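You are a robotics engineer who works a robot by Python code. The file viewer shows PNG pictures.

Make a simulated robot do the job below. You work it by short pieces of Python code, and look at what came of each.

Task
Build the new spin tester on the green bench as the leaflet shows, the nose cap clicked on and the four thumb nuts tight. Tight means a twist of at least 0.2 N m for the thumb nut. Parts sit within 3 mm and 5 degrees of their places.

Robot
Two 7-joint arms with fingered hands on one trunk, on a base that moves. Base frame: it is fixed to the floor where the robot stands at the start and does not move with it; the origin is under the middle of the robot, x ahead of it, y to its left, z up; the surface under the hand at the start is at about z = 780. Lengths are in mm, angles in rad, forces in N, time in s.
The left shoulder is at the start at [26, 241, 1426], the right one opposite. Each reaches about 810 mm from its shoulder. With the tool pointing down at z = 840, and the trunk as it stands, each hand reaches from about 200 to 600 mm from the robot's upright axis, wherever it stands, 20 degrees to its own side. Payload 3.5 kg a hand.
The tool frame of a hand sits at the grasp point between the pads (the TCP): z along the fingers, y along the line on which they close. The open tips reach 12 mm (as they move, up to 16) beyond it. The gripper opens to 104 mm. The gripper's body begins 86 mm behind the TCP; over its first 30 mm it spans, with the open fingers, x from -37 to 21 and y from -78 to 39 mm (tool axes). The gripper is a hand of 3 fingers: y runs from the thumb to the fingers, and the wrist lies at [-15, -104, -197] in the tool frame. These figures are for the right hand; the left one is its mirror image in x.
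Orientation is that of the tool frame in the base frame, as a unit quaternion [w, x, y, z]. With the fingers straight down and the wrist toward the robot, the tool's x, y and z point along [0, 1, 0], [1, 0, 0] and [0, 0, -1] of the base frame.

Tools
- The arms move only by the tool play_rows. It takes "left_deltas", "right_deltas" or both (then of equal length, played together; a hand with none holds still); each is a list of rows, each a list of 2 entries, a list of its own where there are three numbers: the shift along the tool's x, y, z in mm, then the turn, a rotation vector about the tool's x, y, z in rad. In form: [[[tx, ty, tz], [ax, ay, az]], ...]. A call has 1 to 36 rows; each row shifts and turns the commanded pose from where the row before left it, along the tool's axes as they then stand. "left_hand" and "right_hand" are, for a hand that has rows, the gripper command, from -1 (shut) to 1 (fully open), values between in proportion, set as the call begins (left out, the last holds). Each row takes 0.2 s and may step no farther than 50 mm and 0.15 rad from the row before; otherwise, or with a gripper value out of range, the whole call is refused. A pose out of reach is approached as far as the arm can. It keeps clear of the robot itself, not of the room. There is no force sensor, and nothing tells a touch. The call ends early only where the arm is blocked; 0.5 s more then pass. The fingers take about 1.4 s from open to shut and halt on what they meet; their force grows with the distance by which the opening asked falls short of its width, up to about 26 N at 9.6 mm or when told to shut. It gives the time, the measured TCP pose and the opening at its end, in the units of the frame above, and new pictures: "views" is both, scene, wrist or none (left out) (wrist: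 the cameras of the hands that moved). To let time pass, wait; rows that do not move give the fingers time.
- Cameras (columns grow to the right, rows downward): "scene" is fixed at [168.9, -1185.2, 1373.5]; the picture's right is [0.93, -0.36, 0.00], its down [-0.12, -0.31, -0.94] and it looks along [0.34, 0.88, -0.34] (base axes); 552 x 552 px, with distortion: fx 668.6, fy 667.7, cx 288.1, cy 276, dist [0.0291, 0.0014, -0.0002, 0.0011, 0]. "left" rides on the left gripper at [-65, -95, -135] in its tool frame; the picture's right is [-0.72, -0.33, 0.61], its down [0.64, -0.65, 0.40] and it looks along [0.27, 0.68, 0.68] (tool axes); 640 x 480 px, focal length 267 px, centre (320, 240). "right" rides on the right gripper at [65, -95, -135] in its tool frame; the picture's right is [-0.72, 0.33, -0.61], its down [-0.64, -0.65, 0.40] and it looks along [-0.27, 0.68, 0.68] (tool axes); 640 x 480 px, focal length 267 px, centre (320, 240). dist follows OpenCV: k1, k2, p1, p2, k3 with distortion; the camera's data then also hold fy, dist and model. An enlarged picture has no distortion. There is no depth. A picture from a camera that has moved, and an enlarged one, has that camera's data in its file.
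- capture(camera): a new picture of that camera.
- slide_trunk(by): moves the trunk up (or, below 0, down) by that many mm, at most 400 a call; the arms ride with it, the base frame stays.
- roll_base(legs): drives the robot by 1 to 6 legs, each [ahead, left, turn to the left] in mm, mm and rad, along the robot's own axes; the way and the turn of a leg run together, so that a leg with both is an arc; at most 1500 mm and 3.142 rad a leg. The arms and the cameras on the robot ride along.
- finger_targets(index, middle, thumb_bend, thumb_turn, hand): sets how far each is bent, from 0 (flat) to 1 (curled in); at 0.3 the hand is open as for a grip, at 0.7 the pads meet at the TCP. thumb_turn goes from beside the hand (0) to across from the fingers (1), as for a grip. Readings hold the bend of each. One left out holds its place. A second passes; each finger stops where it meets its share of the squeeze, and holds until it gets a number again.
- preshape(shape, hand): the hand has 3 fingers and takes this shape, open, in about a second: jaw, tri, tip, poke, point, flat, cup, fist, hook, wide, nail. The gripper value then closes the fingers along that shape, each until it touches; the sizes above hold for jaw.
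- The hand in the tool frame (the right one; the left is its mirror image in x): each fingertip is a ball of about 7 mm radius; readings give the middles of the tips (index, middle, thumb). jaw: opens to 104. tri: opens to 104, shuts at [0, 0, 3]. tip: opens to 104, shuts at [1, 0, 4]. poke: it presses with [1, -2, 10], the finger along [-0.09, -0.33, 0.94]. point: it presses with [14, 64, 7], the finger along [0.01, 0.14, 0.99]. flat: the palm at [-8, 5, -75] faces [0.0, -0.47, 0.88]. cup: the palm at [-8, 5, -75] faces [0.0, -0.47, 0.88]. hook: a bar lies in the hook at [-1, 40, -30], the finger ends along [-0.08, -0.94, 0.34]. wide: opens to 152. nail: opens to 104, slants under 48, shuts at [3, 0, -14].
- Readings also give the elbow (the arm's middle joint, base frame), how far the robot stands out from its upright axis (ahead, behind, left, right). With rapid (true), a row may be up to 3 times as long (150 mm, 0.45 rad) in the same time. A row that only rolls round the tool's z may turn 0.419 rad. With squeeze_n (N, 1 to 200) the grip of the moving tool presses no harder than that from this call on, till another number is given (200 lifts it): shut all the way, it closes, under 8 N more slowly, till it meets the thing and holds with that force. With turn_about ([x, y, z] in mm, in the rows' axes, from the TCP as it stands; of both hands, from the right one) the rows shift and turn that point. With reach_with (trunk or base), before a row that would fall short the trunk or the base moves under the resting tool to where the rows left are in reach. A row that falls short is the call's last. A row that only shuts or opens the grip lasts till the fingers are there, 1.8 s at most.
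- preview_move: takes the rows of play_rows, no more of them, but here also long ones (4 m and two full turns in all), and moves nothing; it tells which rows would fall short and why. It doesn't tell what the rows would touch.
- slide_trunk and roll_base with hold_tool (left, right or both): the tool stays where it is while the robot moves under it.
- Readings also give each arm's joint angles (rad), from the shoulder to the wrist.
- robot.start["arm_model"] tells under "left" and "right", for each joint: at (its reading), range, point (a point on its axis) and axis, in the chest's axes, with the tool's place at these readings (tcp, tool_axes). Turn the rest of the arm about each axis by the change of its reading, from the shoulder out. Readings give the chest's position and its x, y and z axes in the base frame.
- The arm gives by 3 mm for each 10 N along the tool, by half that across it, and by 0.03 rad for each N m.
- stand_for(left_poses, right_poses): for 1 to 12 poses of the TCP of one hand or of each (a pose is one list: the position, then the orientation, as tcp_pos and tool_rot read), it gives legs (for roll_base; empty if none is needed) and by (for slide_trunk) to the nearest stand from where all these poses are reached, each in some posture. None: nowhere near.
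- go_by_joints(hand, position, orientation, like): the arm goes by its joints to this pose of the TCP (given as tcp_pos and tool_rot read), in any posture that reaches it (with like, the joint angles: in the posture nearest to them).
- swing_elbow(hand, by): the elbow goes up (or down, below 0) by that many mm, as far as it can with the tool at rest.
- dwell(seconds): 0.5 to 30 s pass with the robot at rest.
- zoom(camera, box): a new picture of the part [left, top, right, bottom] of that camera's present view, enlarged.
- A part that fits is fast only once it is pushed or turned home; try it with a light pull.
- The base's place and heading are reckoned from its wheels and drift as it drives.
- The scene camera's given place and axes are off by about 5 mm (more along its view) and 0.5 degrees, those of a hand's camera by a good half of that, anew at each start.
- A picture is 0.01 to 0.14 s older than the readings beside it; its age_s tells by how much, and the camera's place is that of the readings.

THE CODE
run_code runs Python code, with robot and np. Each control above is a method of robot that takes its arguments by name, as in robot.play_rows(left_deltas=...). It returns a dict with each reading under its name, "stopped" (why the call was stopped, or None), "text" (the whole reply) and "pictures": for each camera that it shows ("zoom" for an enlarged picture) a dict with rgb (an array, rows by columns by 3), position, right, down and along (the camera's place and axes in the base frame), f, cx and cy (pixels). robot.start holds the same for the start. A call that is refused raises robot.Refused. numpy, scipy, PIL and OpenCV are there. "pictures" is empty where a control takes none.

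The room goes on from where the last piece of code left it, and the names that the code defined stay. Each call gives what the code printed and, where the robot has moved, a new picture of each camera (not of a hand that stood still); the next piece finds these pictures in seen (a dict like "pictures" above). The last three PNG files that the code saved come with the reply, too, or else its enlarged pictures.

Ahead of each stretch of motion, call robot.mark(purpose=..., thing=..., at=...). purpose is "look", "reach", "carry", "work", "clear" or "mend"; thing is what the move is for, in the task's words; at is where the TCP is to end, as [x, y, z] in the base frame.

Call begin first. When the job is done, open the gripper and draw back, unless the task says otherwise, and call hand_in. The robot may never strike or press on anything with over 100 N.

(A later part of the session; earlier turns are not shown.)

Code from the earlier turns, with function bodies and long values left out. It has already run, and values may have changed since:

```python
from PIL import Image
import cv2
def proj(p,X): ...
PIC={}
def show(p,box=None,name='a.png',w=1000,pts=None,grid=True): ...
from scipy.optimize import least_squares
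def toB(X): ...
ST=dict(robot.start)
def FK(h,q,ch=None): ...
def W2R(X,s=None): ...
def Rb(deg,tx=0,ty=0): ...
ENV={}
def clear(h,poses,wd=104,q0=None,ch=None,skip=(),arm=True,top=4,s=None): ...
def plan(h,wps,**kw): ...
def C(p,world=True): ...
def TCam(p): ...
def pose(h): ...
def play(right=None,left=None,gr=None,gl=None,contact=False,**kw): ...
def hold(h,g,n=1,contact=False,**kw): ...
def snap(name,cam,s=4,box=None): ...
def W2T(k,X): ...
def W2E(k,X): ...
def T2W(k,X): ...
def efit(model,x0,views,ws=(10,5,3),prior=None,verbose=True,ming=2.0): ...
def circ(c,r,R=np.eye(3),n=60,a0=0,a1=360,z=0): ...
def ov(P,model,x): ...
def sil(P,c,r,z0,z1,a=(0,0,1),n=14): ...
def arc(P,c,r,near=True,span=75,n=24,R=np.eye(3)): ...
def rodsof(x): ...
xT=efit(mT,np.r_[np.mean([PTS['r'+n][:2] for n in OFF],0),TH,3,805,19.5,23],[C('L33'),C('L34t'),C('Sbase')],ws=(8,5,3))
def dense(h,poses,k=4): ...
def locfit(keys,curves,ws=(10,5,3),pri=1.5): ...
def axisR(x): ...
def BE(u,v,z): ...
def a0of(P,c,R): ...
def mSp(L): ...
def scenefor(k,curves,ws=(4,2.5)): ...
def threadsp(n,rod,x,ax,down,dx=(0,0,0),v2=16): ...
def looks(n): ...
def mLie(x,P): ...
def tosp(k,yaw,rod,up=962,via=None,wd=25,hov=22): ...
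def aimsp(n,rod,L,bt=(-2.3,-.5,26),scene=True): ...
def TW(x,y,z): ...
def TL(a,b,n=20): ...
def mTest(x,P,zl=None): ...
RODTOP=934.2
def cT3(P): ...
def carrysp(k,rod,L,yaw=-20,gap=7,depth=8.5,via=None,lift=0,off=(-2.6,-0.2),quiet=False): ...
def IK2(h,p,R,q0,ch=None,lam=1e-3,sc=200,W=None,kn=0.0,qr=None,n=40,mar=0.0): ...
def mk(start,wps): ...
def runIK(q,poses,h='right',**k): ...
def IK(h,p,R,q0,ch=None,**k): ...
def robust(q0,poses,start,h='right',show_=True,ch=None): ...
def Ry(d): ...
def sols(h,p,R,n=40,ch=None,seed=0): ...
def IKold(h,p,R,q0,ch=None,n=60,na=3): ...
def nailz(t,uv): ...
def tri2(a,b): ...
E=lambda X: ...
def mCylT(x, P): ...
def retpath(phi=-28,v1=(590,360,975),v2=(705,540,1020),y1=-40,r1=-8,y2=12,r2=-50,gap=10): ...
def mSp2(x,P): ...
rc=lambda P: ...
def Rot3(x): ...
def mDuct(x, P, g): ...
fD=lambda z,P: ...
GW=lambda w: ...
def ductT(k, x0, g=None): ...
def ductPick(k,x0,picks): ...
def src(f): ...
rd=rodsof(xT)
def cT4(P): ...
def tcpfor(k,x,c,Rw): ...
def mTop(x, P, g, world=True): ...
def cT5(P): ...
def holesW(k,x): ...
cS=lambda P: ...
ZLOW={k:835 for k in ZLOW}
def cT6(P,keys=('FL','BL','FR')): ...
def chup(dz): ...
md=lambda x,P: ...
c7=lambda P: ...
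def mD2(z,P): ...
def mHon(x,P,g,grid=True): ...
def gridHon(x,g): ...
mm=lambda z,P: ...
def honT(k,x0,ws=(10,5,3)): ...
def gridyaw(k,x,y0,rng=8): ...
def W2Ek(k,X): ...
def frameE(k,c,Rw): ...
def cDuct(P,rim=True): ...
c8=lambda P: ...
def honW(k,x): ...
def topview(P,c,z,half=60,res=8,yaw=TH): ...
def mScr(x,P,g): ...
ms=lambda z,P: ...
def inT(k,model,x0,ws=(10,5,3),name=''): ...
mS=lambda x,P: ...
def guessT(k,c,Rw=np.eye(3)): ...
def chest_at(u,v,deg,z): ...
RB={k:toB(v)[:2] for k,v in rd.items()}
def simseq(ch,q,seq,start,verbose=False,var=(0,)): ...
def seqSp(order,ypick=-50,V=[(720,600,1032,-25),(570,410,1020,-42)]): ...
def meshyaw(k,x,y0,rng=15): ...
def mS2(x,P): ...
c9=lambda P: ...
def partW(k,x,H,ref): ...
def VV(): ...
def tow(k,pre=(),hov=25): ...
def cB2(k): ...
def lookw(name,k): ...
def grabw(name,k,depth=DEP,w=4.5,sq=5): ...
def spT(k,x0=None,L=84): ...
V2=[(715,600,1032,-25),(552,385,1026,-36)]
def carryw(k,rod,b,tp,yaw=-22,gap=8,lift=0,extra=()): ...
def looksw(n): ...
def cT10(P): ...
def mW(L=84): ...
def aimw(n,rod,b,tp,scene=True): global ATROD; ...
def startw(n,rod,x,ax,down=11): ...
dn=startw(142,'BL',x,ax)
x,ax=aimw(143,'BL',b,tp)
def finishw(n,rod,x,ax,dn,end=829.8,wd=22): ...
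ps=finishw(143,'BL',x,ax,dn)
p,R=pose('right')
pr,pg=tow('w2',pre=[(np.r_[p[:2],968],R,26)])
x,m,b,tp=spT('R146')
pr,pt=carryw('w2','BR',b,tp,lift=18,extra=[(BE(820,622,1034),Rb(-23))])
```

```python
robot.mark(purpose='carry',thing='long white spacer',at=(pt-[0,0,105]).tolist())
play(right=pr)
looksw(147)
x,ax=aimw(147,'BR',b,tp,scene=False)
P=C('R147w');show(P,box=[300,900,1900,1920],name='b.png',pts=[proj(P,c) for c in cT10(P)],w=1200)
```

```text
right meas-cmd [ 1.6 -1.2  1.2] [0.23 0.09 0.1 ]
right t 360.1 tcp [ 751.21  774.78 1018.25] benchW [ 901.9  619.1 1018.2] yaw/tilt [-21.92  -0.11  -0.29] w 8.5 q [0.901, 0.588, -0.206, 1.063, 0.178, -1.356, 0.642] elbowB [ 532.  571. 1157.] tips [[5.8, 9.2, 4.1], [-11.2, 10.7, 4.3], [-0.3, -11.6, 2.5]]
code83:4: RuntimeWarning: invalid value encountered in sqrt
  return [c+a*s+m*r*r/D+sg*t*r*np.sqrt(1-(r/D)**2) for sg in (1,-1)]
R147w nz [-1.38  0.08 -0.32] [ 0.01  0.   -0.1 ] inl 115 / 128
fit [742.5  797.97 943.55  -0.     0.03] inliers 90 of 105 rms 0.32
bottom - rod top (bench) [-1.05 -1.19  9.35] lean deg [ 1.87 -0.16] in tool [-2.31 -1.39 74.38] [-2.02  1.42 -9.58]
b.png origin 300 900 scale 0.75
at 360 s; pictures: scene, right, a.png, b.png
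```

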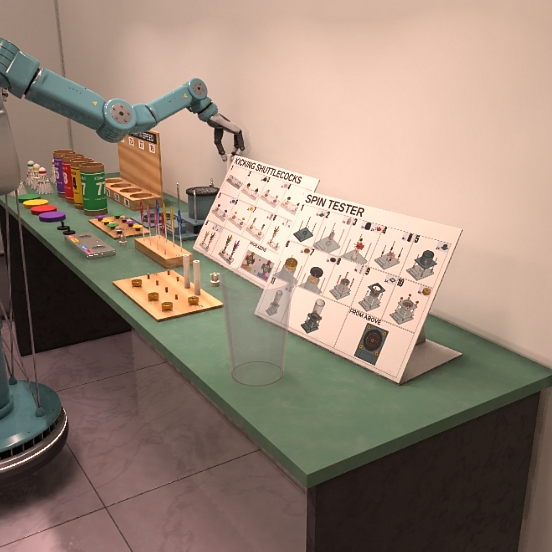

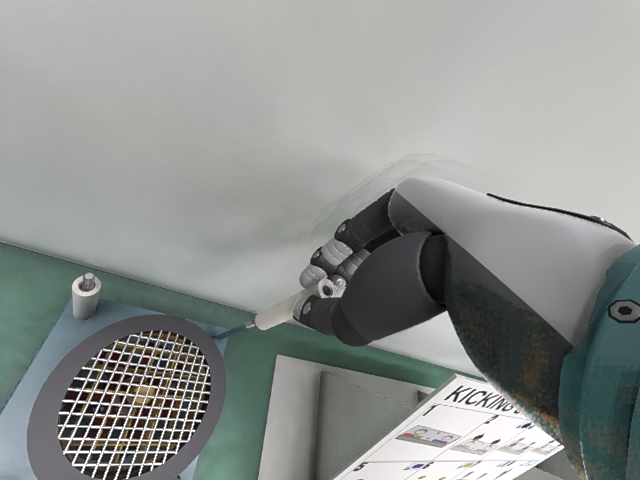

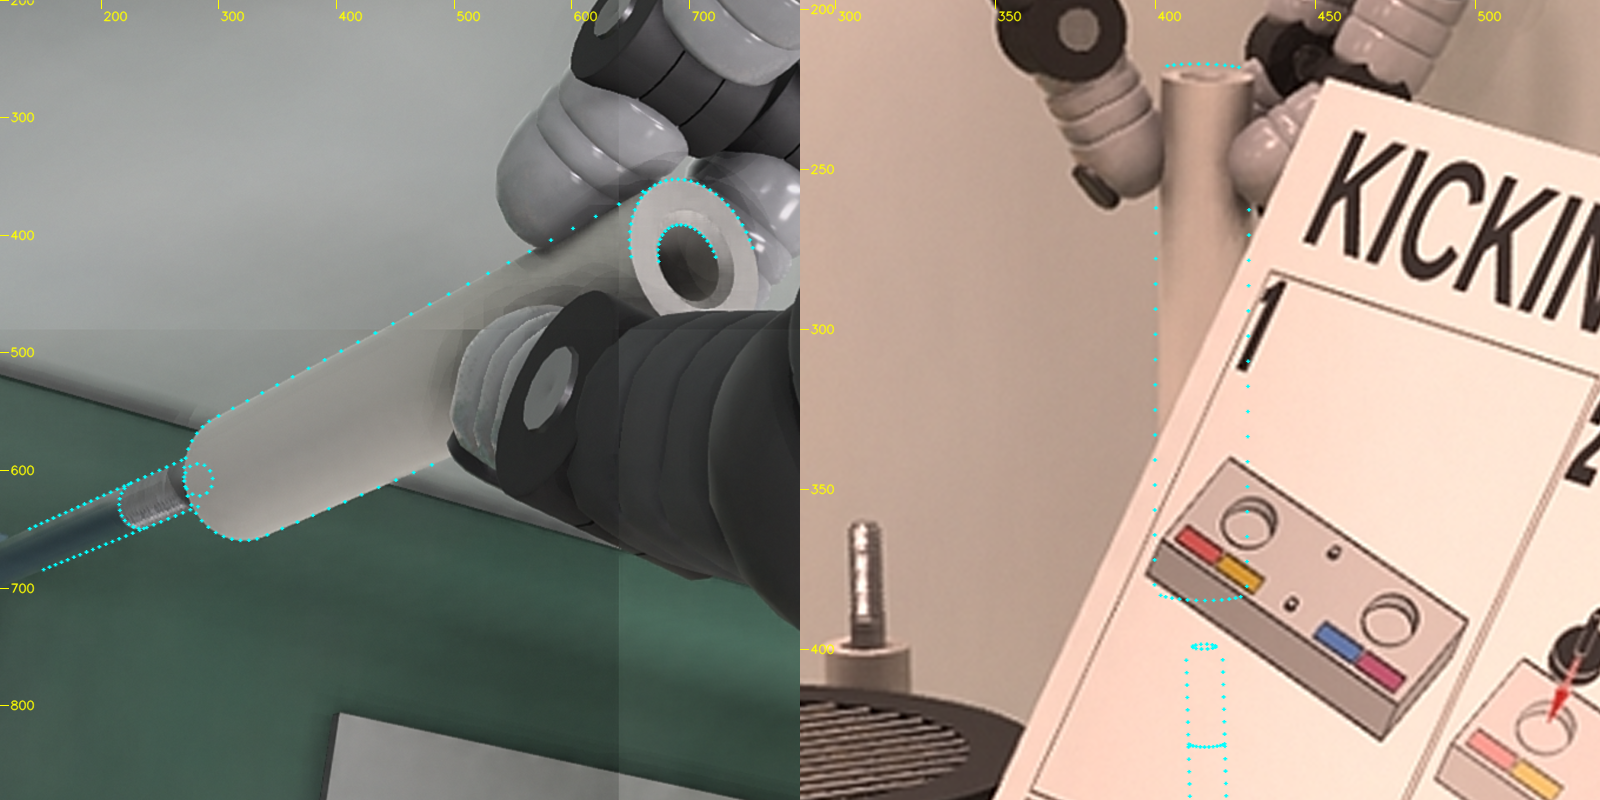

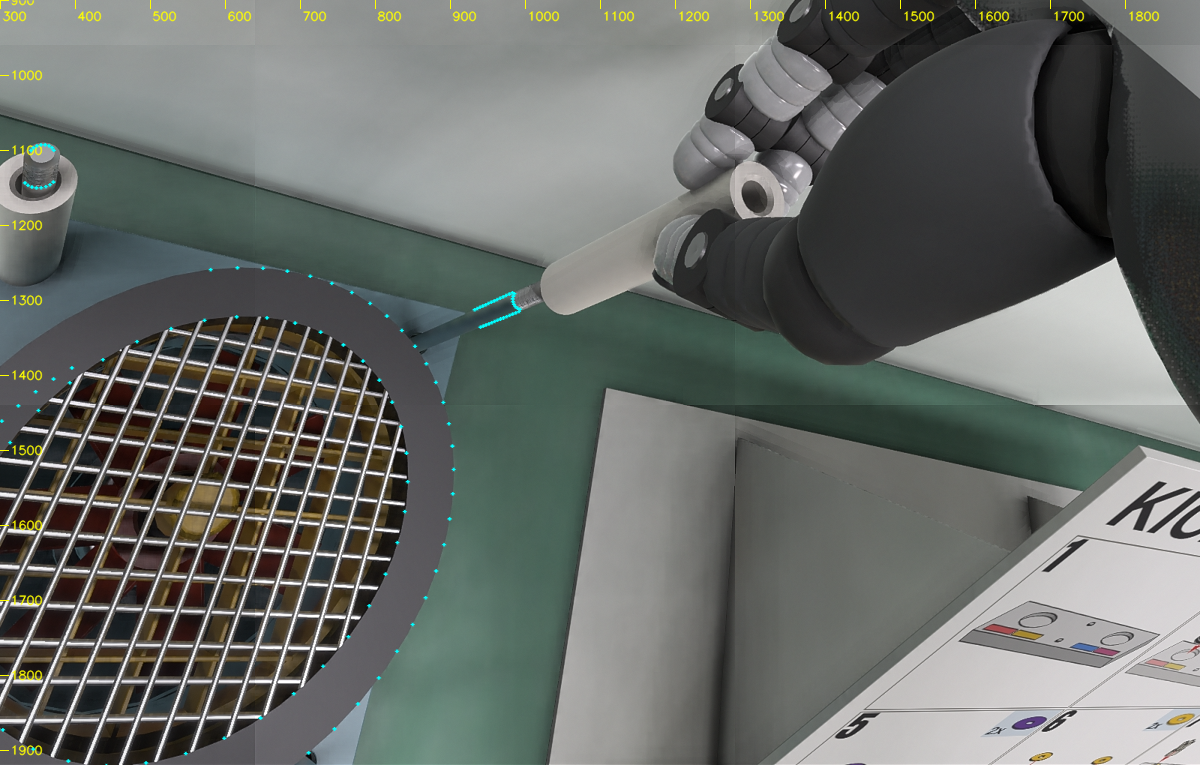

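```python
S=scenefor('S147',lambda P:sil(P,rd['BL'],2.9,919,931,n=14)+sil(P,rd['FR'],2.9,919,931,n=14)+sil(P,rd['FR'],2.97,880,915,n=14))
m0=mW()
def mB(z,P):
    if P['cam']!='scene':return m0(z,P)
    R_=axisR(z[3:5]);c=z[:3]+[0,0,-1.2];a=R_[:,2];a0=a0of(P,c,R_);s=sorted(sil(P,c,7.45,0,84,a,43),key=lambda s:proj(P,s)[0,0])
    return [s[0][15:31],s[0][38:42],s[1][38:42],circ(c+a*84,7.45,R_,10,a0+130,a0+230)]
x=efit(mB,x,[C('R147'),S],ws=(5,3,2),prior=[4,4,3,.08,.08]);ax=axisR(x[3:5])[:,2]
print(toB(x[:3]-np.r_[rd['BR'][:2],RODTOP]).round(2),np.degrees(toB(ax)[:2]).round(2),W2T('R147',x[:3]),W2T('R147',x[:3]+84*ax))
dn=startw(147,'BR',x,ax)
looksw(148);b,tp=W2T('R147',x[:3]),W2T('R147',x[:3]+ax*84)
x,ax=aimw(148,'BR',b,tp,scene=False)
```

```text
scene shift [0.05]
fit [742.74 797.73 942.9   -0.     0.04] inliers 116 of 139 rms 0.37
[-0.87 -1.47  8.7 ] [ 2.03 -0.31] [-2.51 -1.13 75.03] [-2.35  1.98 -8.91]
shift [-2.1  1.5 -6.2]
right meas-cmd [ 0.4 -0.  -1.8] [-0.08 -0.17  0.04]
right t 361.4 tcp [749.3  776.28 997.69] benchW [900.3 620.9 997.7] yaw/tilt [-21.9   -2.22   0.08] w 8.5 q [0.833, 0.583, -0.204, 1.098, 0.148, -1.299, 0.686] elbowB [ 527.  567. 1142.] tips [[5.8, 9.2, 4.1], [-11.2, 10.7, 4.3], [-0.3, -11.6, 2.5]]
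R148w nz [-1.5   0.58  1.15] [-0.01 -0.01 -0.09] inl 120 / 126
fit [743.2  799.95 924.45  -0.    -0.  ] inliers 91 of 105 rms 0.32
bottom - rod top (bench) [ 0.07  0.59 -9.75] lean deg [-0.17  0.23] in tool [-2.36 -1.43 74.42] [-2.03  1.48 -9.53]
at 361 s; pictures: scene, right, a.png
```

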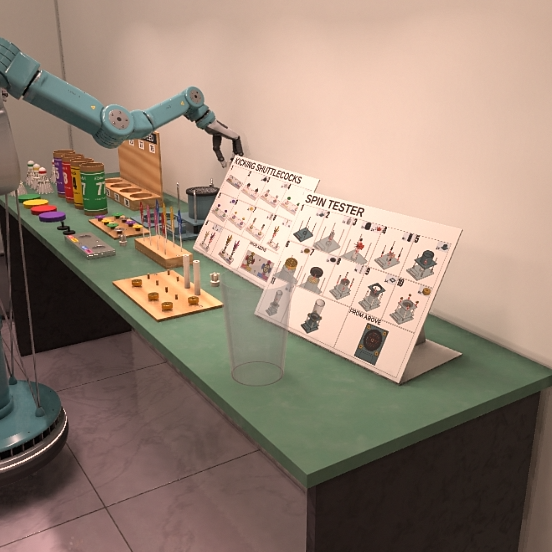

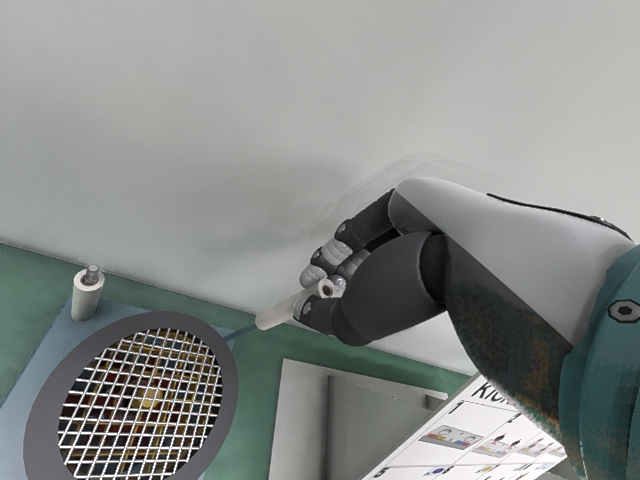

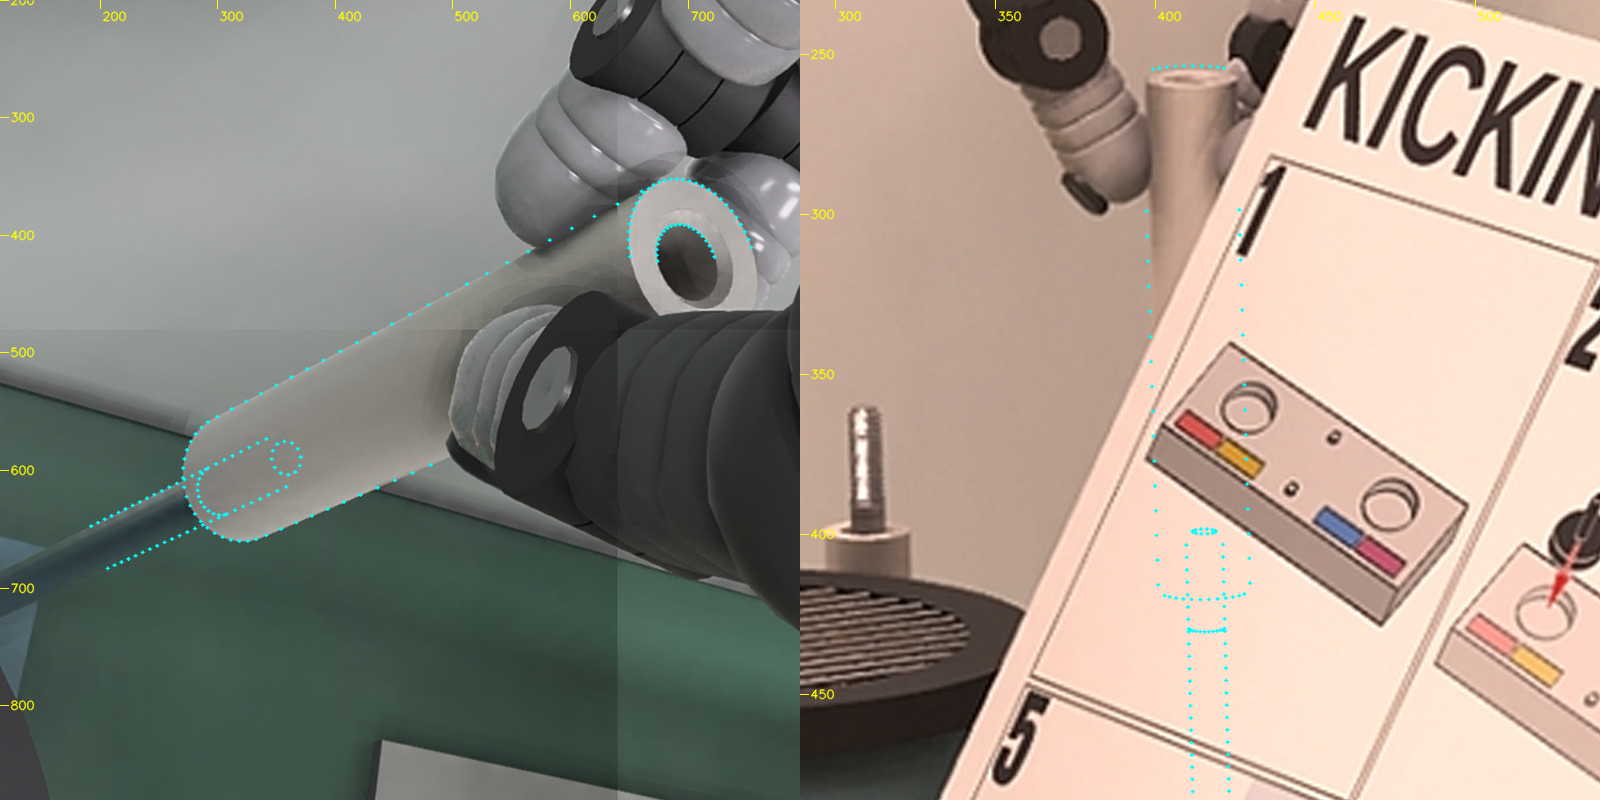

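```python
for e in (830,836,842):ps=finishw(148,'BR',x,ax,dn,end=e,wd=21)
```

```text
right clear: [('scr', -1, 'finger', 0), ('duct', 5, 'finger', 0), ('wall', 10, 'finger', 0)] 
right clear: [('scr', 2, 'finger', 0), ('duct', 9, 'finger', 0), ('wall', 12, 'finger', 0)] 
right clear: [('scr', 1, 'finger', 0), ('duct', 8, 'finger', 0), ('wall', 10, 'finger', 0)] 
right clear: [('scr', 5, 'finger', 0), ('duct', 12, 'finger', 0), ('wall', 12, 'finger', 0)] 
right clear: [('scr', 3, 'finger', 0), ('duct', 10, 'finger', 0), ('wall', 10, 'finger', 0)] 
right clear: [('scr', 7, 'finger', 0), ('wall', 12, 'finger', 0), ('duct', 14, 'finger', 0)]
at 361 s; pictures: none, as the robot has not moved
```

```python
ps=finishw(148,'BR',x,ax,dn,end=846,wd=21)
play(right=ps)
robot.mark(purpose='clear',thing='long white spacer',at=(pose('right')[0]+[0,0,50]).tolist())
hold('right',GW(21),1)
snap('R149','right',4);show(PIC['R149'],box=[100,700,1800,1900],name='a.png')
ZLOW['BR']=913;ENV['wBR']=('c',RB['BR'],7.5,828,912.5)
p,R=pose('right');OFFB=np.array([0.4,0,0])
pr,pg=tow('w3',pre=[(np.r_[p[:2],972],R,26),(BE(820,622,1010),Rb(-23))])
```

```text
right clear: [('scr', 4, 'finger', 0), ('wall', 10, 'finger', 0), ('duct', 12, 'finger', 0)] 
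right clear: [('scr', 9, 'finger', 0), ('wall', 12, 'finger', 0), ('duct', 16, 'finger', 0)] 
right meas-cmd [-0.7 -0.3 -0.1] [-0.09 -0.09  0.03]
right t 362.9 tcp [749.18 775.55 919.21] benchW [900.1 620.2 919.2] yaw/tilt [-21.88  -2.28   0.04] w 8.5 q [0.789, 0.524, -0.216, 0.901, 0.098, -1.07, 0.728] elbowB [ 518.  582. 1124.] tips [[5.8, 9.2, 4.1], [-11.2, 10.7, 4.3], [0.2, -11.1, 3.3]]
right meas-cmd [-0.3 -0.  -0. ] [-0.03 -0.05  0.02]
right t 364.1 tcp [749.08 775.54 919.2 ] benchW [900.  620.2 919.2] yaw/tilt [-21.88  -2.3    0.03] w 20.7 q [0.789, 0.524, -0.218, 0.901, 0.098, -1.07, 0.728] elbowB [ 518.  582. 1124.] tips [[6.7, 17.6, 4.2], [-11.1, 18.6, 3.8], [0.0, -17.9, 3.5]]
a.png origin 100 700 scale 0.5882
right clear: [('scr', 2, 'finger', 0), ('wall', 8, 'finger', 0), ('wBR', 9, 'finger', 0), ('duct', 11, 'finger', 0), ('rodBR', 12, 'finger', 0)] ('ikerr 0.1', 'q', [-0.52, 0.49, 1.14, 1.5, 0.69, -1.01, 0.06], 'elbow', [231.0, 425.0, 1085.0])
end [-0.49  0.48  1.11  1.43  0.68 -0.94  0.03] err 0.1 margin [0.56 0.83 1.34 0.16 2.14 0.18 2.1 ] | j1 of variants [-0.49, -0.5, -0.47, -0.47] errs [0, 0, 0, 0] max j2 0.74
22
at 364 s; pictures: scene, right, a.png
```

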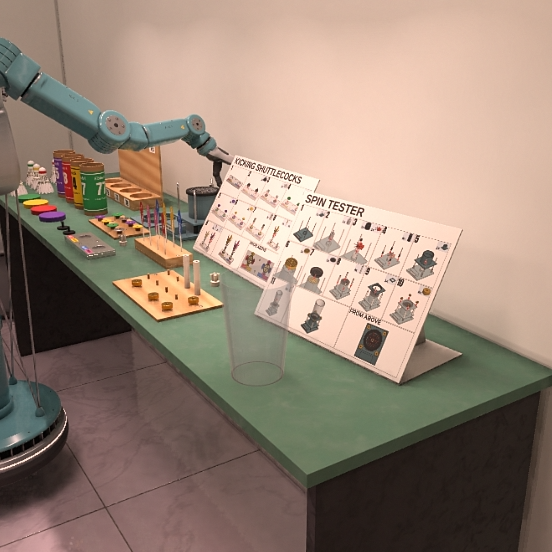

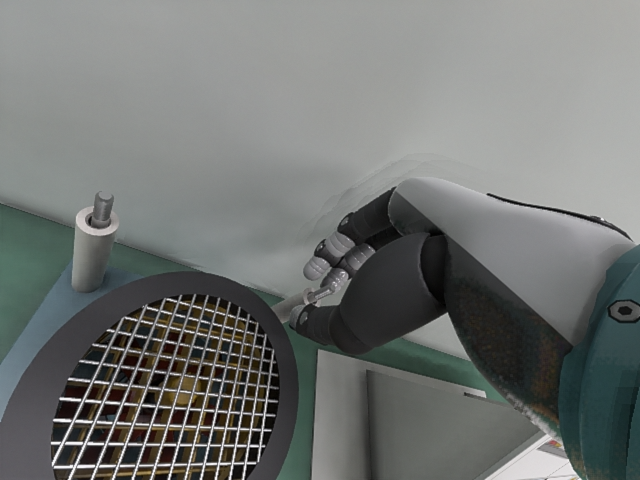

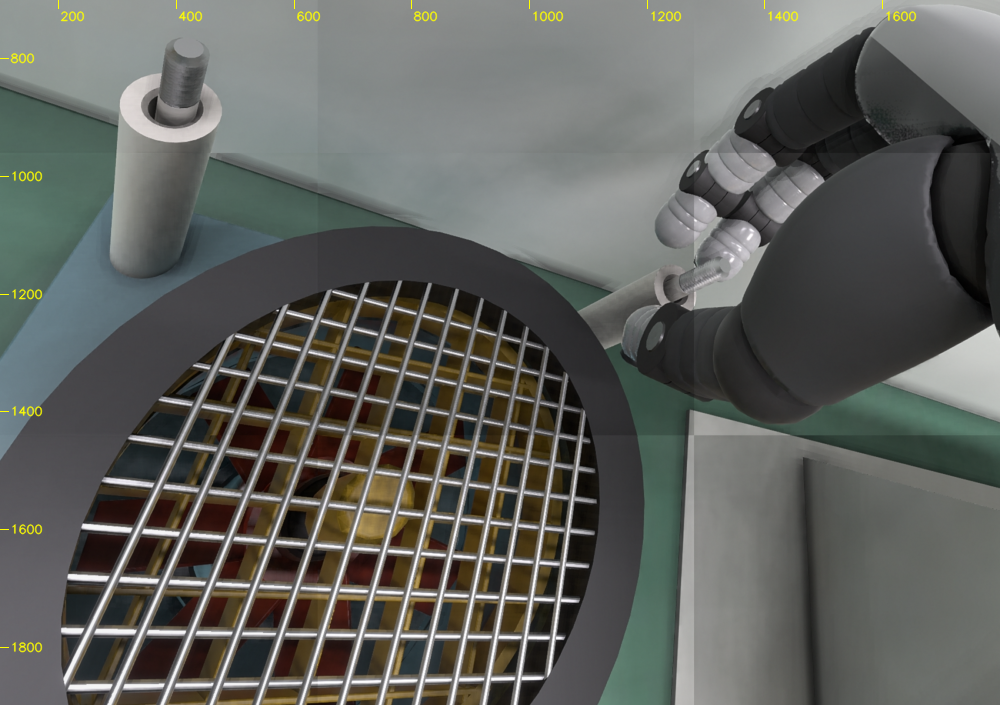

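```python
robot.mark(purpose='reach',thing='long white spacer',at=pg.tolist())
play(right=pr)
t=lookw('R150','w3')
```

```text
right meas-cmd [-0.6  0.1  1.4] [ 0.13 -0.01 -0.04]
right t 368.8 tcp [483.87 317.1  889.41] benchW [555.2 218.2 889.4] yaw/tilt [-36.03   0.04   0.1 ] w 21.0 q [-0.532, 0.496, 1.134, 1.504, 0.702, -1.0, 0.068] elbowB [ 230.  422. 1088.] tips [[6.7, 17.6, 4.2], [-11.1, 18.6, 3.8], [0.0, -17.9, 3.5]]
R150 nz [-0.35  1.13  0.94] [-0.1   0.03 -0.21] inl 59 / 81
w3 top in tool [-2.79  2.29 18.64] offset [ 0.76 -0.66 -1.08]
b.png origin 700 900 scale 0.9167
at 369 s; pictures: scene, right, b.png
```

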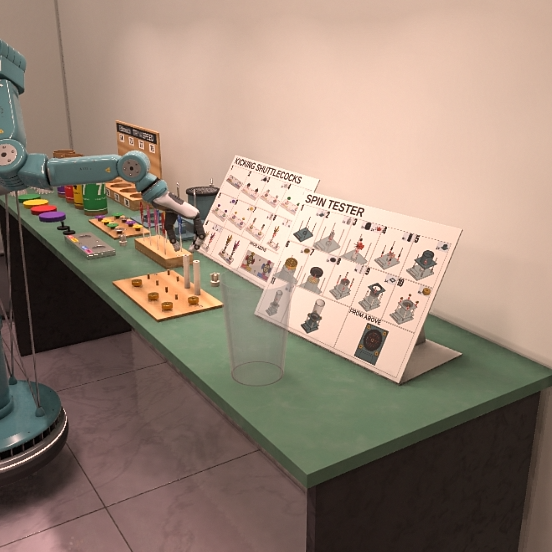

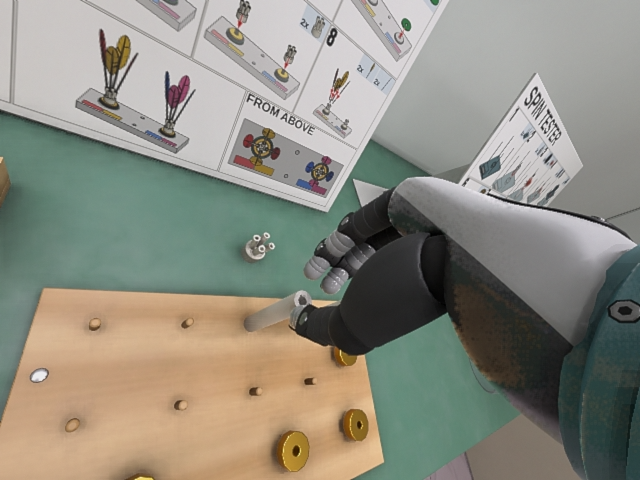

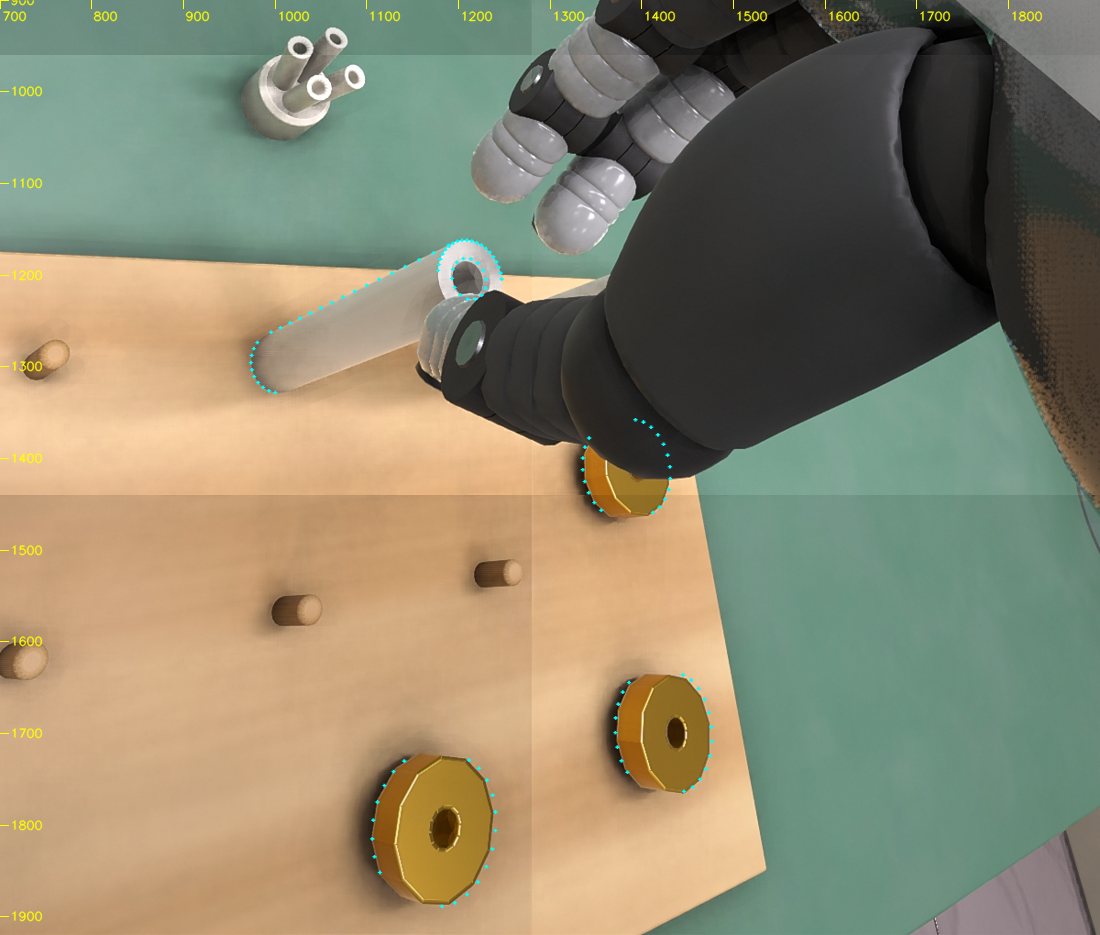

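```python
grabw('R150','w3')
snap('R151','right',6,[230,220,390,380]);x,m,b,tp=spT('R151')
show(PIC['R151'],name='b.png',pts=ov(TCam('R151'),m,x),w=800)
for rod in ('FL','FR'):
    for y in (-36,-22,0,15,30):
        R_=Rb(y);pe=W2R(np.r_[rd[rod][:2],830])-R_@b;print(rod,y,end=' ');clear('right',[(pe,R_)],21,arm=False,skip=('rod'+rod,),top=2)
```

```text
right meas-cmd [-1.6  1.  -0.1] [0.02 0.08 0.06]
right t 370.1 tcp [483.97 316.84 862.23] benchW [555.2 217.9 862.2] yaw/tilt [-36.     0.05   0.09] w 21.0 q [-0.497, 0.485, 1.096, 1.426, 0.691, -0.927, 0.035] elbowB [ 234.  429. 1079.] tips [[6.7, 17.6, 4.2], [-11.1, 18.6, 3.8], [0.0, -17.9, 3.5]]
right meas-cmd [-0.7  0.5  0.2] [-0.06  0.    0.04]
right t 371.5 tcp [483.97 316.84 862.23] benchW [555.2 217.9 862.2] yaw/tilt [-36.     0.05   0.09] w 8.6 q [-0.499, 0.485, 1.096, 1.428, 0.691, -0.927, 0.035] elbowB [ 235.  431. 1083.] tips [[6.1, 10.8, 4.4], [-11.7, 11.4, 4.1], [-0.1, -11.3, 3.1]]
spacer bottom in tool [-2.18  1.75 74.42] top [-2.51  1.26 -9.58]
b.png origin 0 0 scale 0.625
FL -36 right clear: [('scr', -5, 'finger', 0), ('duct', 3, 'finger', 0)] 
FL -22 right clear: [('scr', -5, 'finger', 0), ('duct', 3, 'finger', 0)] 
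FL 0 right clear: [('scr', -1, 'finger', 0), ('duct', 6, 'finger', 0)] 
FL 15 right clear: [('scr', 5, 'finger', 0), ('duct', 11, 'finger', 0)] 
FL 30 right clear: [('scr', 11, 'finger', 0), ('duct', 16, 'finger', 0)] 
FR -36 right clear: [('scr', 12, 'finger', 0), ('duct', 16, 'finger', 0)] 
FR -22 right clear: [('scr', 6, 'finger', 0), ('duct', 12, 'finger', 0)] 
FR 0 right clear: [('scr', -2, 'finger', 0), ('duct', 6, 'finger', 0)] 
FR 15 right clear: [('scr', -4, 'finger', 0), ('duct', 4, 'finger', 0)] 
FR 30 right clear: [('scr', -4, 'finger', 0), ('duct', 4, 'finger', 0)]
at 371 s; pictures: scene, right, b.png
```

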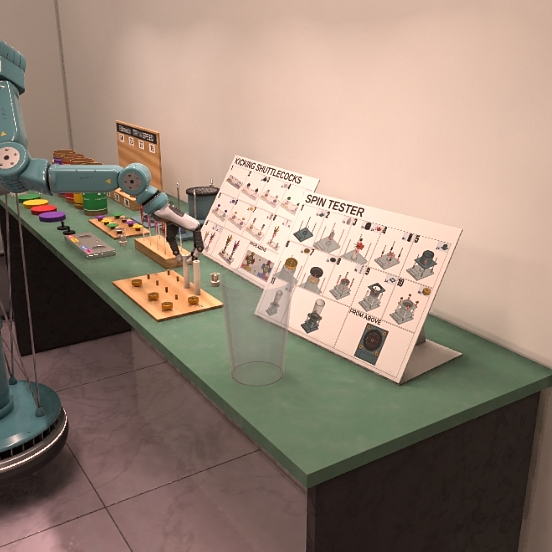

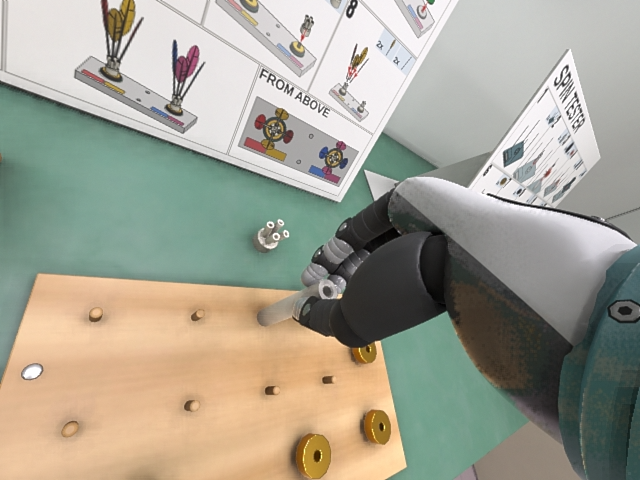

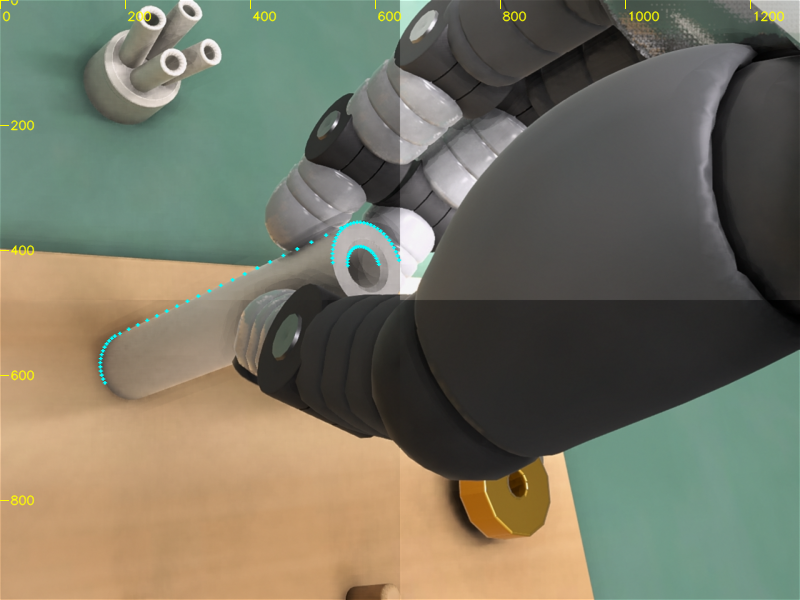

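```python
OFFT=np.array([1.3,-0.3,0.])
V2[0]=(700,570,1032,-30)
pr,pt=carryw('w3','FR',b,tp,lift=18,yaw=-33,gap=9)
robot.mark(purpose='carry',thing='long white spacer',at=(pt-[0,0,113]).tolist())
play(right=pr)
looksw(152)
x,ax=aimw(152,'FR',b,tp)
P=C('R152w');show(P,box=[0,500,1900,1920],name='b.png',pts=[proj(P,c) for c in cT10(P)],w=1200)
```

```text
Traceback (most recent call last):
  File "code279", line 3, in <module>
    pr,pt=carryw('w3','FR',b,tp,lift=18,yaw=-33,gap=9)
          ~~~~~~^^^^^^^^^^^^^^^^^^^^^^^^^^^^^^^^^^^^^^
  File "code266", line 3, in carryw
    p,R=pose('right');R0=Rb(yaw);a=R0@((tp-b)/np.linalg.norm(tp-b));Rt=rv(np.cross(a,[0,0,1.]))@R0
                                                                       ~~^^^^^^^^^^^^^^^^^^^^^^
  File "code26", line 16, in rv
    n=np.sqrt(a@a);return np.eye(3) if n<1e-12 else rod(a/n,n)
                                                    ~~~^^^^^^^
TypeError: 'str' object is not callable
at 371 s; pictures: none, as the robot has not moved
```

```python
def rod(a,t):
    x_,y_,z_=a;K=np.array([[0,-z_,y_],[z_,0,-x_],[-y_,x_,0.]]);return np.eye(3)+np.sin(t)*K+(1-np.cos(t))*(K@K)
print(np.linalg.norm(FK('right',ST['right_joint angles'])[0]-pose('right')[0]))
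pr,pt=carryw('w3','FR',b,tp,lift=18,yaw=-33,gap=9)
```

```text
0.7921244036717046
end [ 0.39  0.63 -0.19  1.58  0.09 -1.51  1.1 ] err 0.1 margin [0.54 0.85 1.33 0.16 2.12 0.17 1.9 ] | j1 of variants [0.39, 0.39, 0.39, 0.38] errs [0, 0, 0, 0] max j2 0.80
right clear: [('scr', 11, 'finger', 78), ('duct', 17, 'finger', 78), ('w4', 25, 'finger', 0), ('pegw3', 60, 'finger', 0)] 
held clear [('feathers', (20, 26)), ('rodFR', (24, 55)), ('w4', (41, 0)), ('pegw3', (47, 0))]
21
every row is in reach
at 371 s; pictures: scene
```

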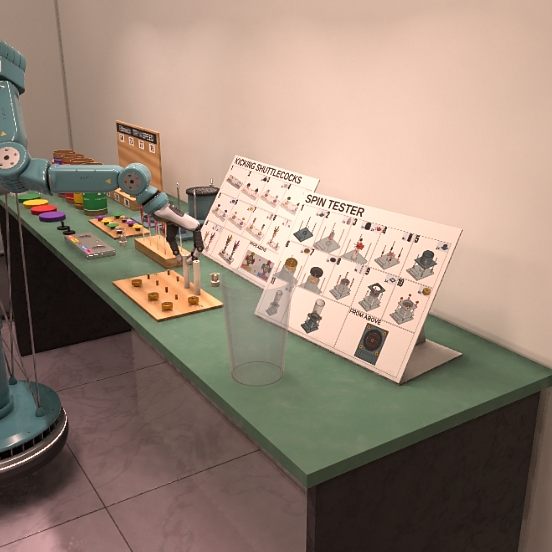

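```python
robot.mark(purpose='carry',thing='long white spacer',at=(pt-[0,0,113]).tolist())
play(right=pr)
looksw(152)
x,ax=aimw(152,'FR',b,tp)
P=C('R152w');show(P,box=[0,500,1900,1920],name='b.png',pts=[proj(P,c) for c in cT10(P)],w=1200)
```

```text
right meas-cmd [ 0.7  0.1 -1.2] [ 0.01  0.21 -0.02]
right t 375.9 tcp [ 632.19  755.19 1016.67] benchW [ 781.3  621.7 1016.7] yaw/tilt [-33.02   0.5   -0.28] w 9.1 q [0.517, 0.675, -0.14, 1.728, 0.164, -1.765, 1.005] elbowB [ 477.  518. 1104.] tips [[6.0, 10.2, 3.3], [-11.7, 11.4, 4.1], [0.4, -11.1, 2.1]]
R152w nz [-0.69  0.54  0.11] [-0.11 -0.02 -0.02] inl 215 / 242
scene shift [1.15]
fit [624.75 776.71 943.75   0.02   0.03  -4.01] inliers 126 of 159 rms 0.43
bottom - rod top (bench) [-0.6   2.7   9.55] lean deg [ 1.43 -1.34] in tool [-0.46 -1.14 73.25] [ -1.61   1.01 -10.71]
b.png origin 0 500 scale 0.6316
at 376 s; pictures: scene, right, a.png, b.png
```

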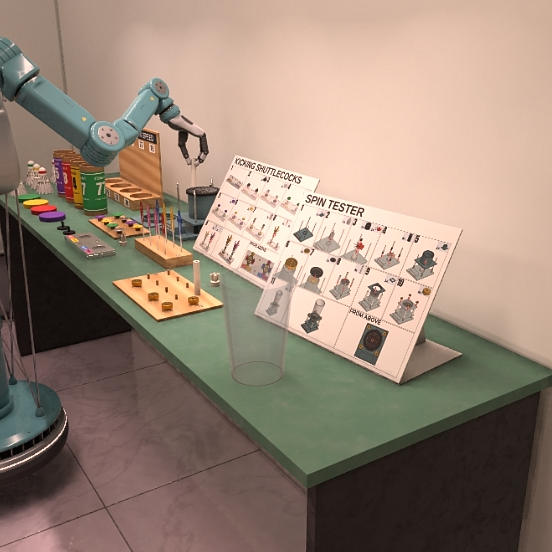

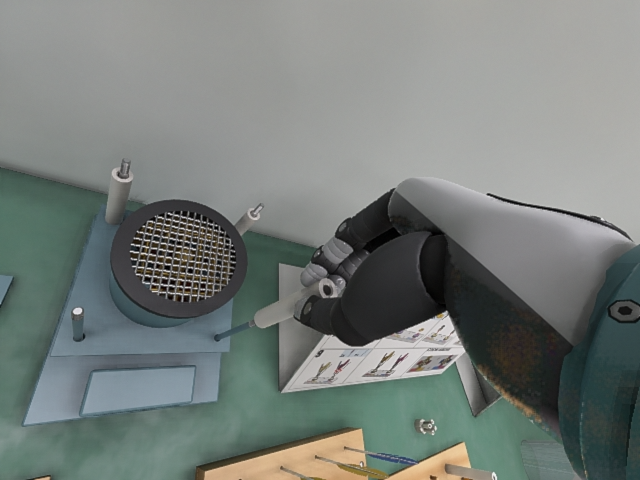

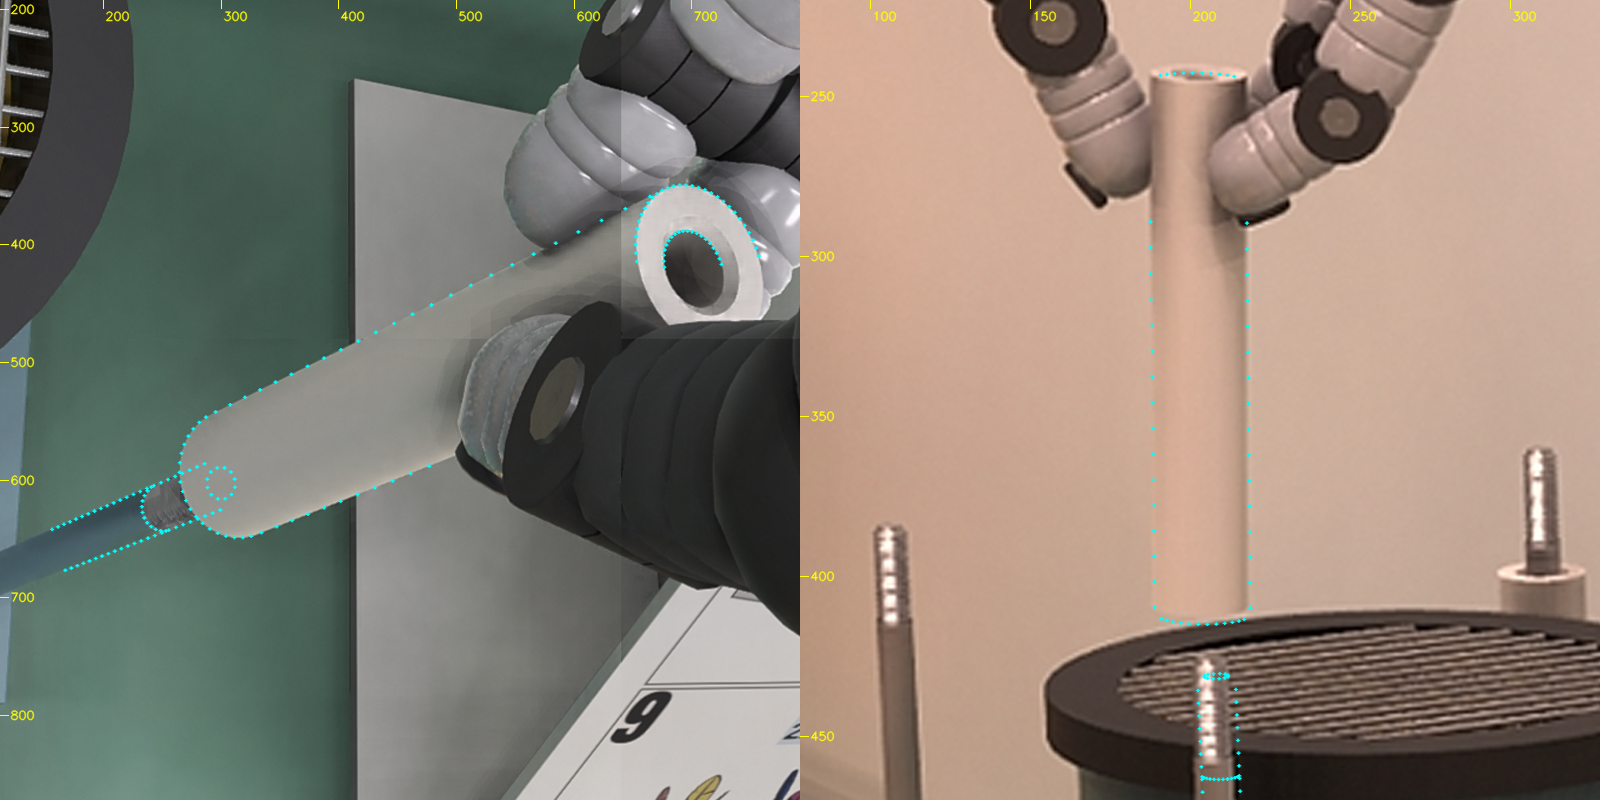

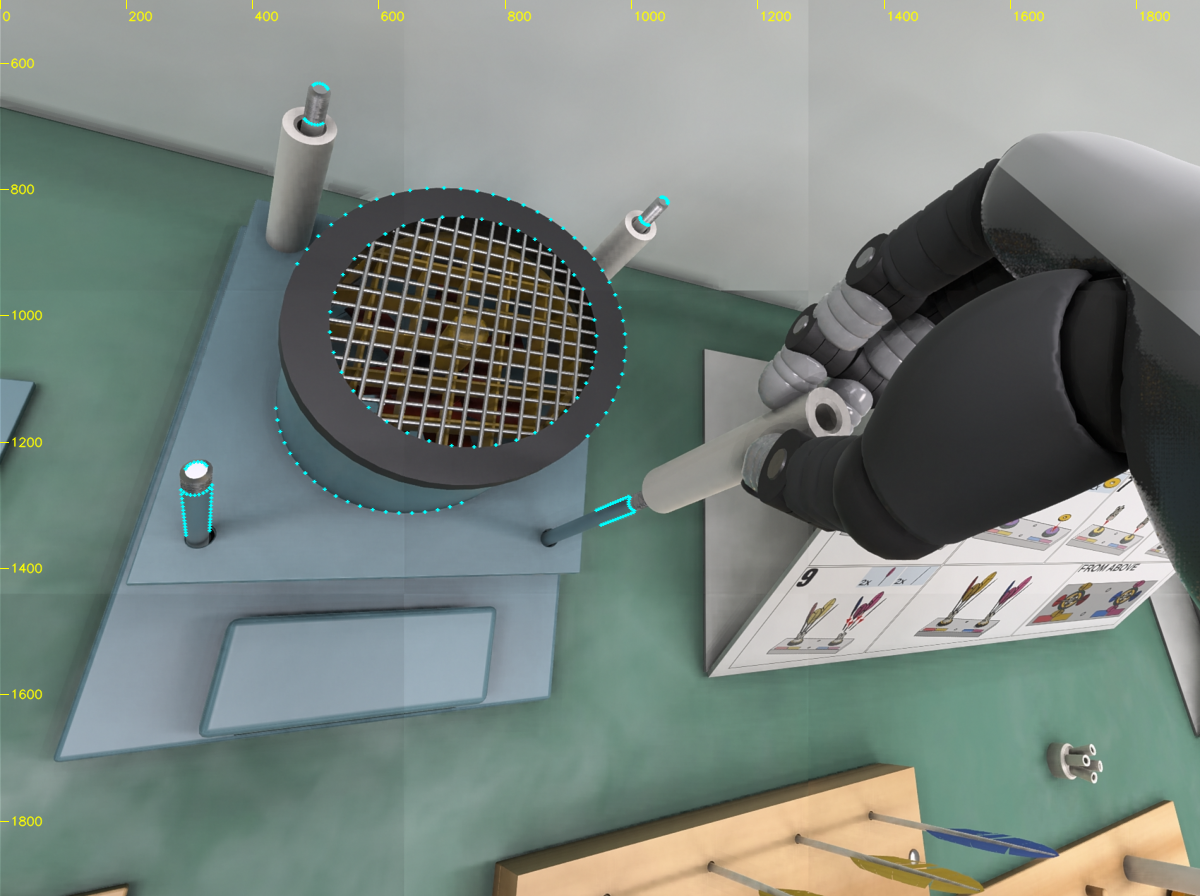

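```python
def aimw(n,rodn,b,tp,scene=True):
    global ATROD;ATROD=rodn
    kw,k,ks='R%dw'%n,'R%d'%n,'S%d'%n
    locfit([kw,k],cT10,ws=(12,6,3,2));P=C(k);rp=rodsof(xT)[rodn];V=[P];S=C(ks);dz=-1.2
    if scene:
        S=scenefor(ks,lambda P:sum([sil(P,rd[j],2.97,870,912,n=14) for j in ('FL','FR') if ZLOW[j]<905],[])+sil(P,rd['BL'],2.9,920,931,n=10),ws=(3,2));V.append(S)
    m0=mW();m=lambda x,P:m0(x,P)[:3] if P['cam']=='scene' else m0(x,P)
    bw=T2W(k,b);a=T2W(k,tp)-bw;a/=np.linalg.norm(a);s=least_squares(lambda t:axisR(t)[:,2]-a,[0,0]).x
    x=efit(m,np.r_[bw,s],[P],ws=(16,8,4,2.5),prior=[4,4,2,.08,.08]);print('wrist only',toB(x[:3]-np.r_[rp[:2],RODTOP]).round(2))
    if scene:x=efit(lambda z,P:m(np.r_[z[:3]+([0,0,dz] if P['cam']=='scene' else [0,0,0]),z[3:5]],P),x,V,ws=(4,2.5),prior=[4,4,3,.08,.08])
    ax=axisR(x[3:5])[:,2];b=W2T(k,x[:3]);tp=W2T(k,x[:3]+ax*84)
    print('bottom - rod top (bench)',toB(x[:3]-np.r_[rp[:2],RODTOP]).round(2),'lean deg',np.degrees(toB(ax)[:2]).round(2),'in tool',b.round(2),tp.round(2))
    rc=lambda P:sil(P,rp,2.95,885,932,n=24)+[circ(np.r_[rp[:2],RODTOP],1.9,n=12),arc(P,np.r_[rp[:2],918.3],3,n=12)]
    q=proj(P,x[:3]+ax*35);w=340
    a=show(PIC[k],[q[0]-w,q[1]-w,q[0]+w,q[1]+w],None,800,pts=[proj(P,c) for c in m(x,P)+rc(P)])
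    q=proj(S,x[:3]+ax*30);w=125;bb=show(PIC[ks],[q[0]-w,q[1]-w,q[0]+w,q[1]+w],None,800,pts=[proj(S,c+[0,0,dz]) for c in m0(x,S)+rc(S)])
    Image.fromarray(np.hstack([cv2.resize(a,(800,800)),cv2.resize(bb,(800,800))])).save('a.png')
    return x,ax
x,ax=aimw(152,'FR',b,tp)
```

```text
R152w nz [-0.69  0.54  0.11] [-0.11 -0.02 -0.02] inl 215 / 242
scene shift [0.04]
fit [624.98 776.38 942.96   0.02   0.03] inliers 88 of 105 rms 0.24
wrist only [-0.45  2.33  8.76]
fit [625.21 776.05 942.14   0.02   0.04] inliers 117 of 149 rms 0.34
bottom - rod top (bench) [-0.3   1.95  7.94] lean deg [ 1.71 -1.78] in tool [-0.93 -0.49 74.86] [-2.43  2.36 -9.08]
at 376 s; pictures: a.png
```

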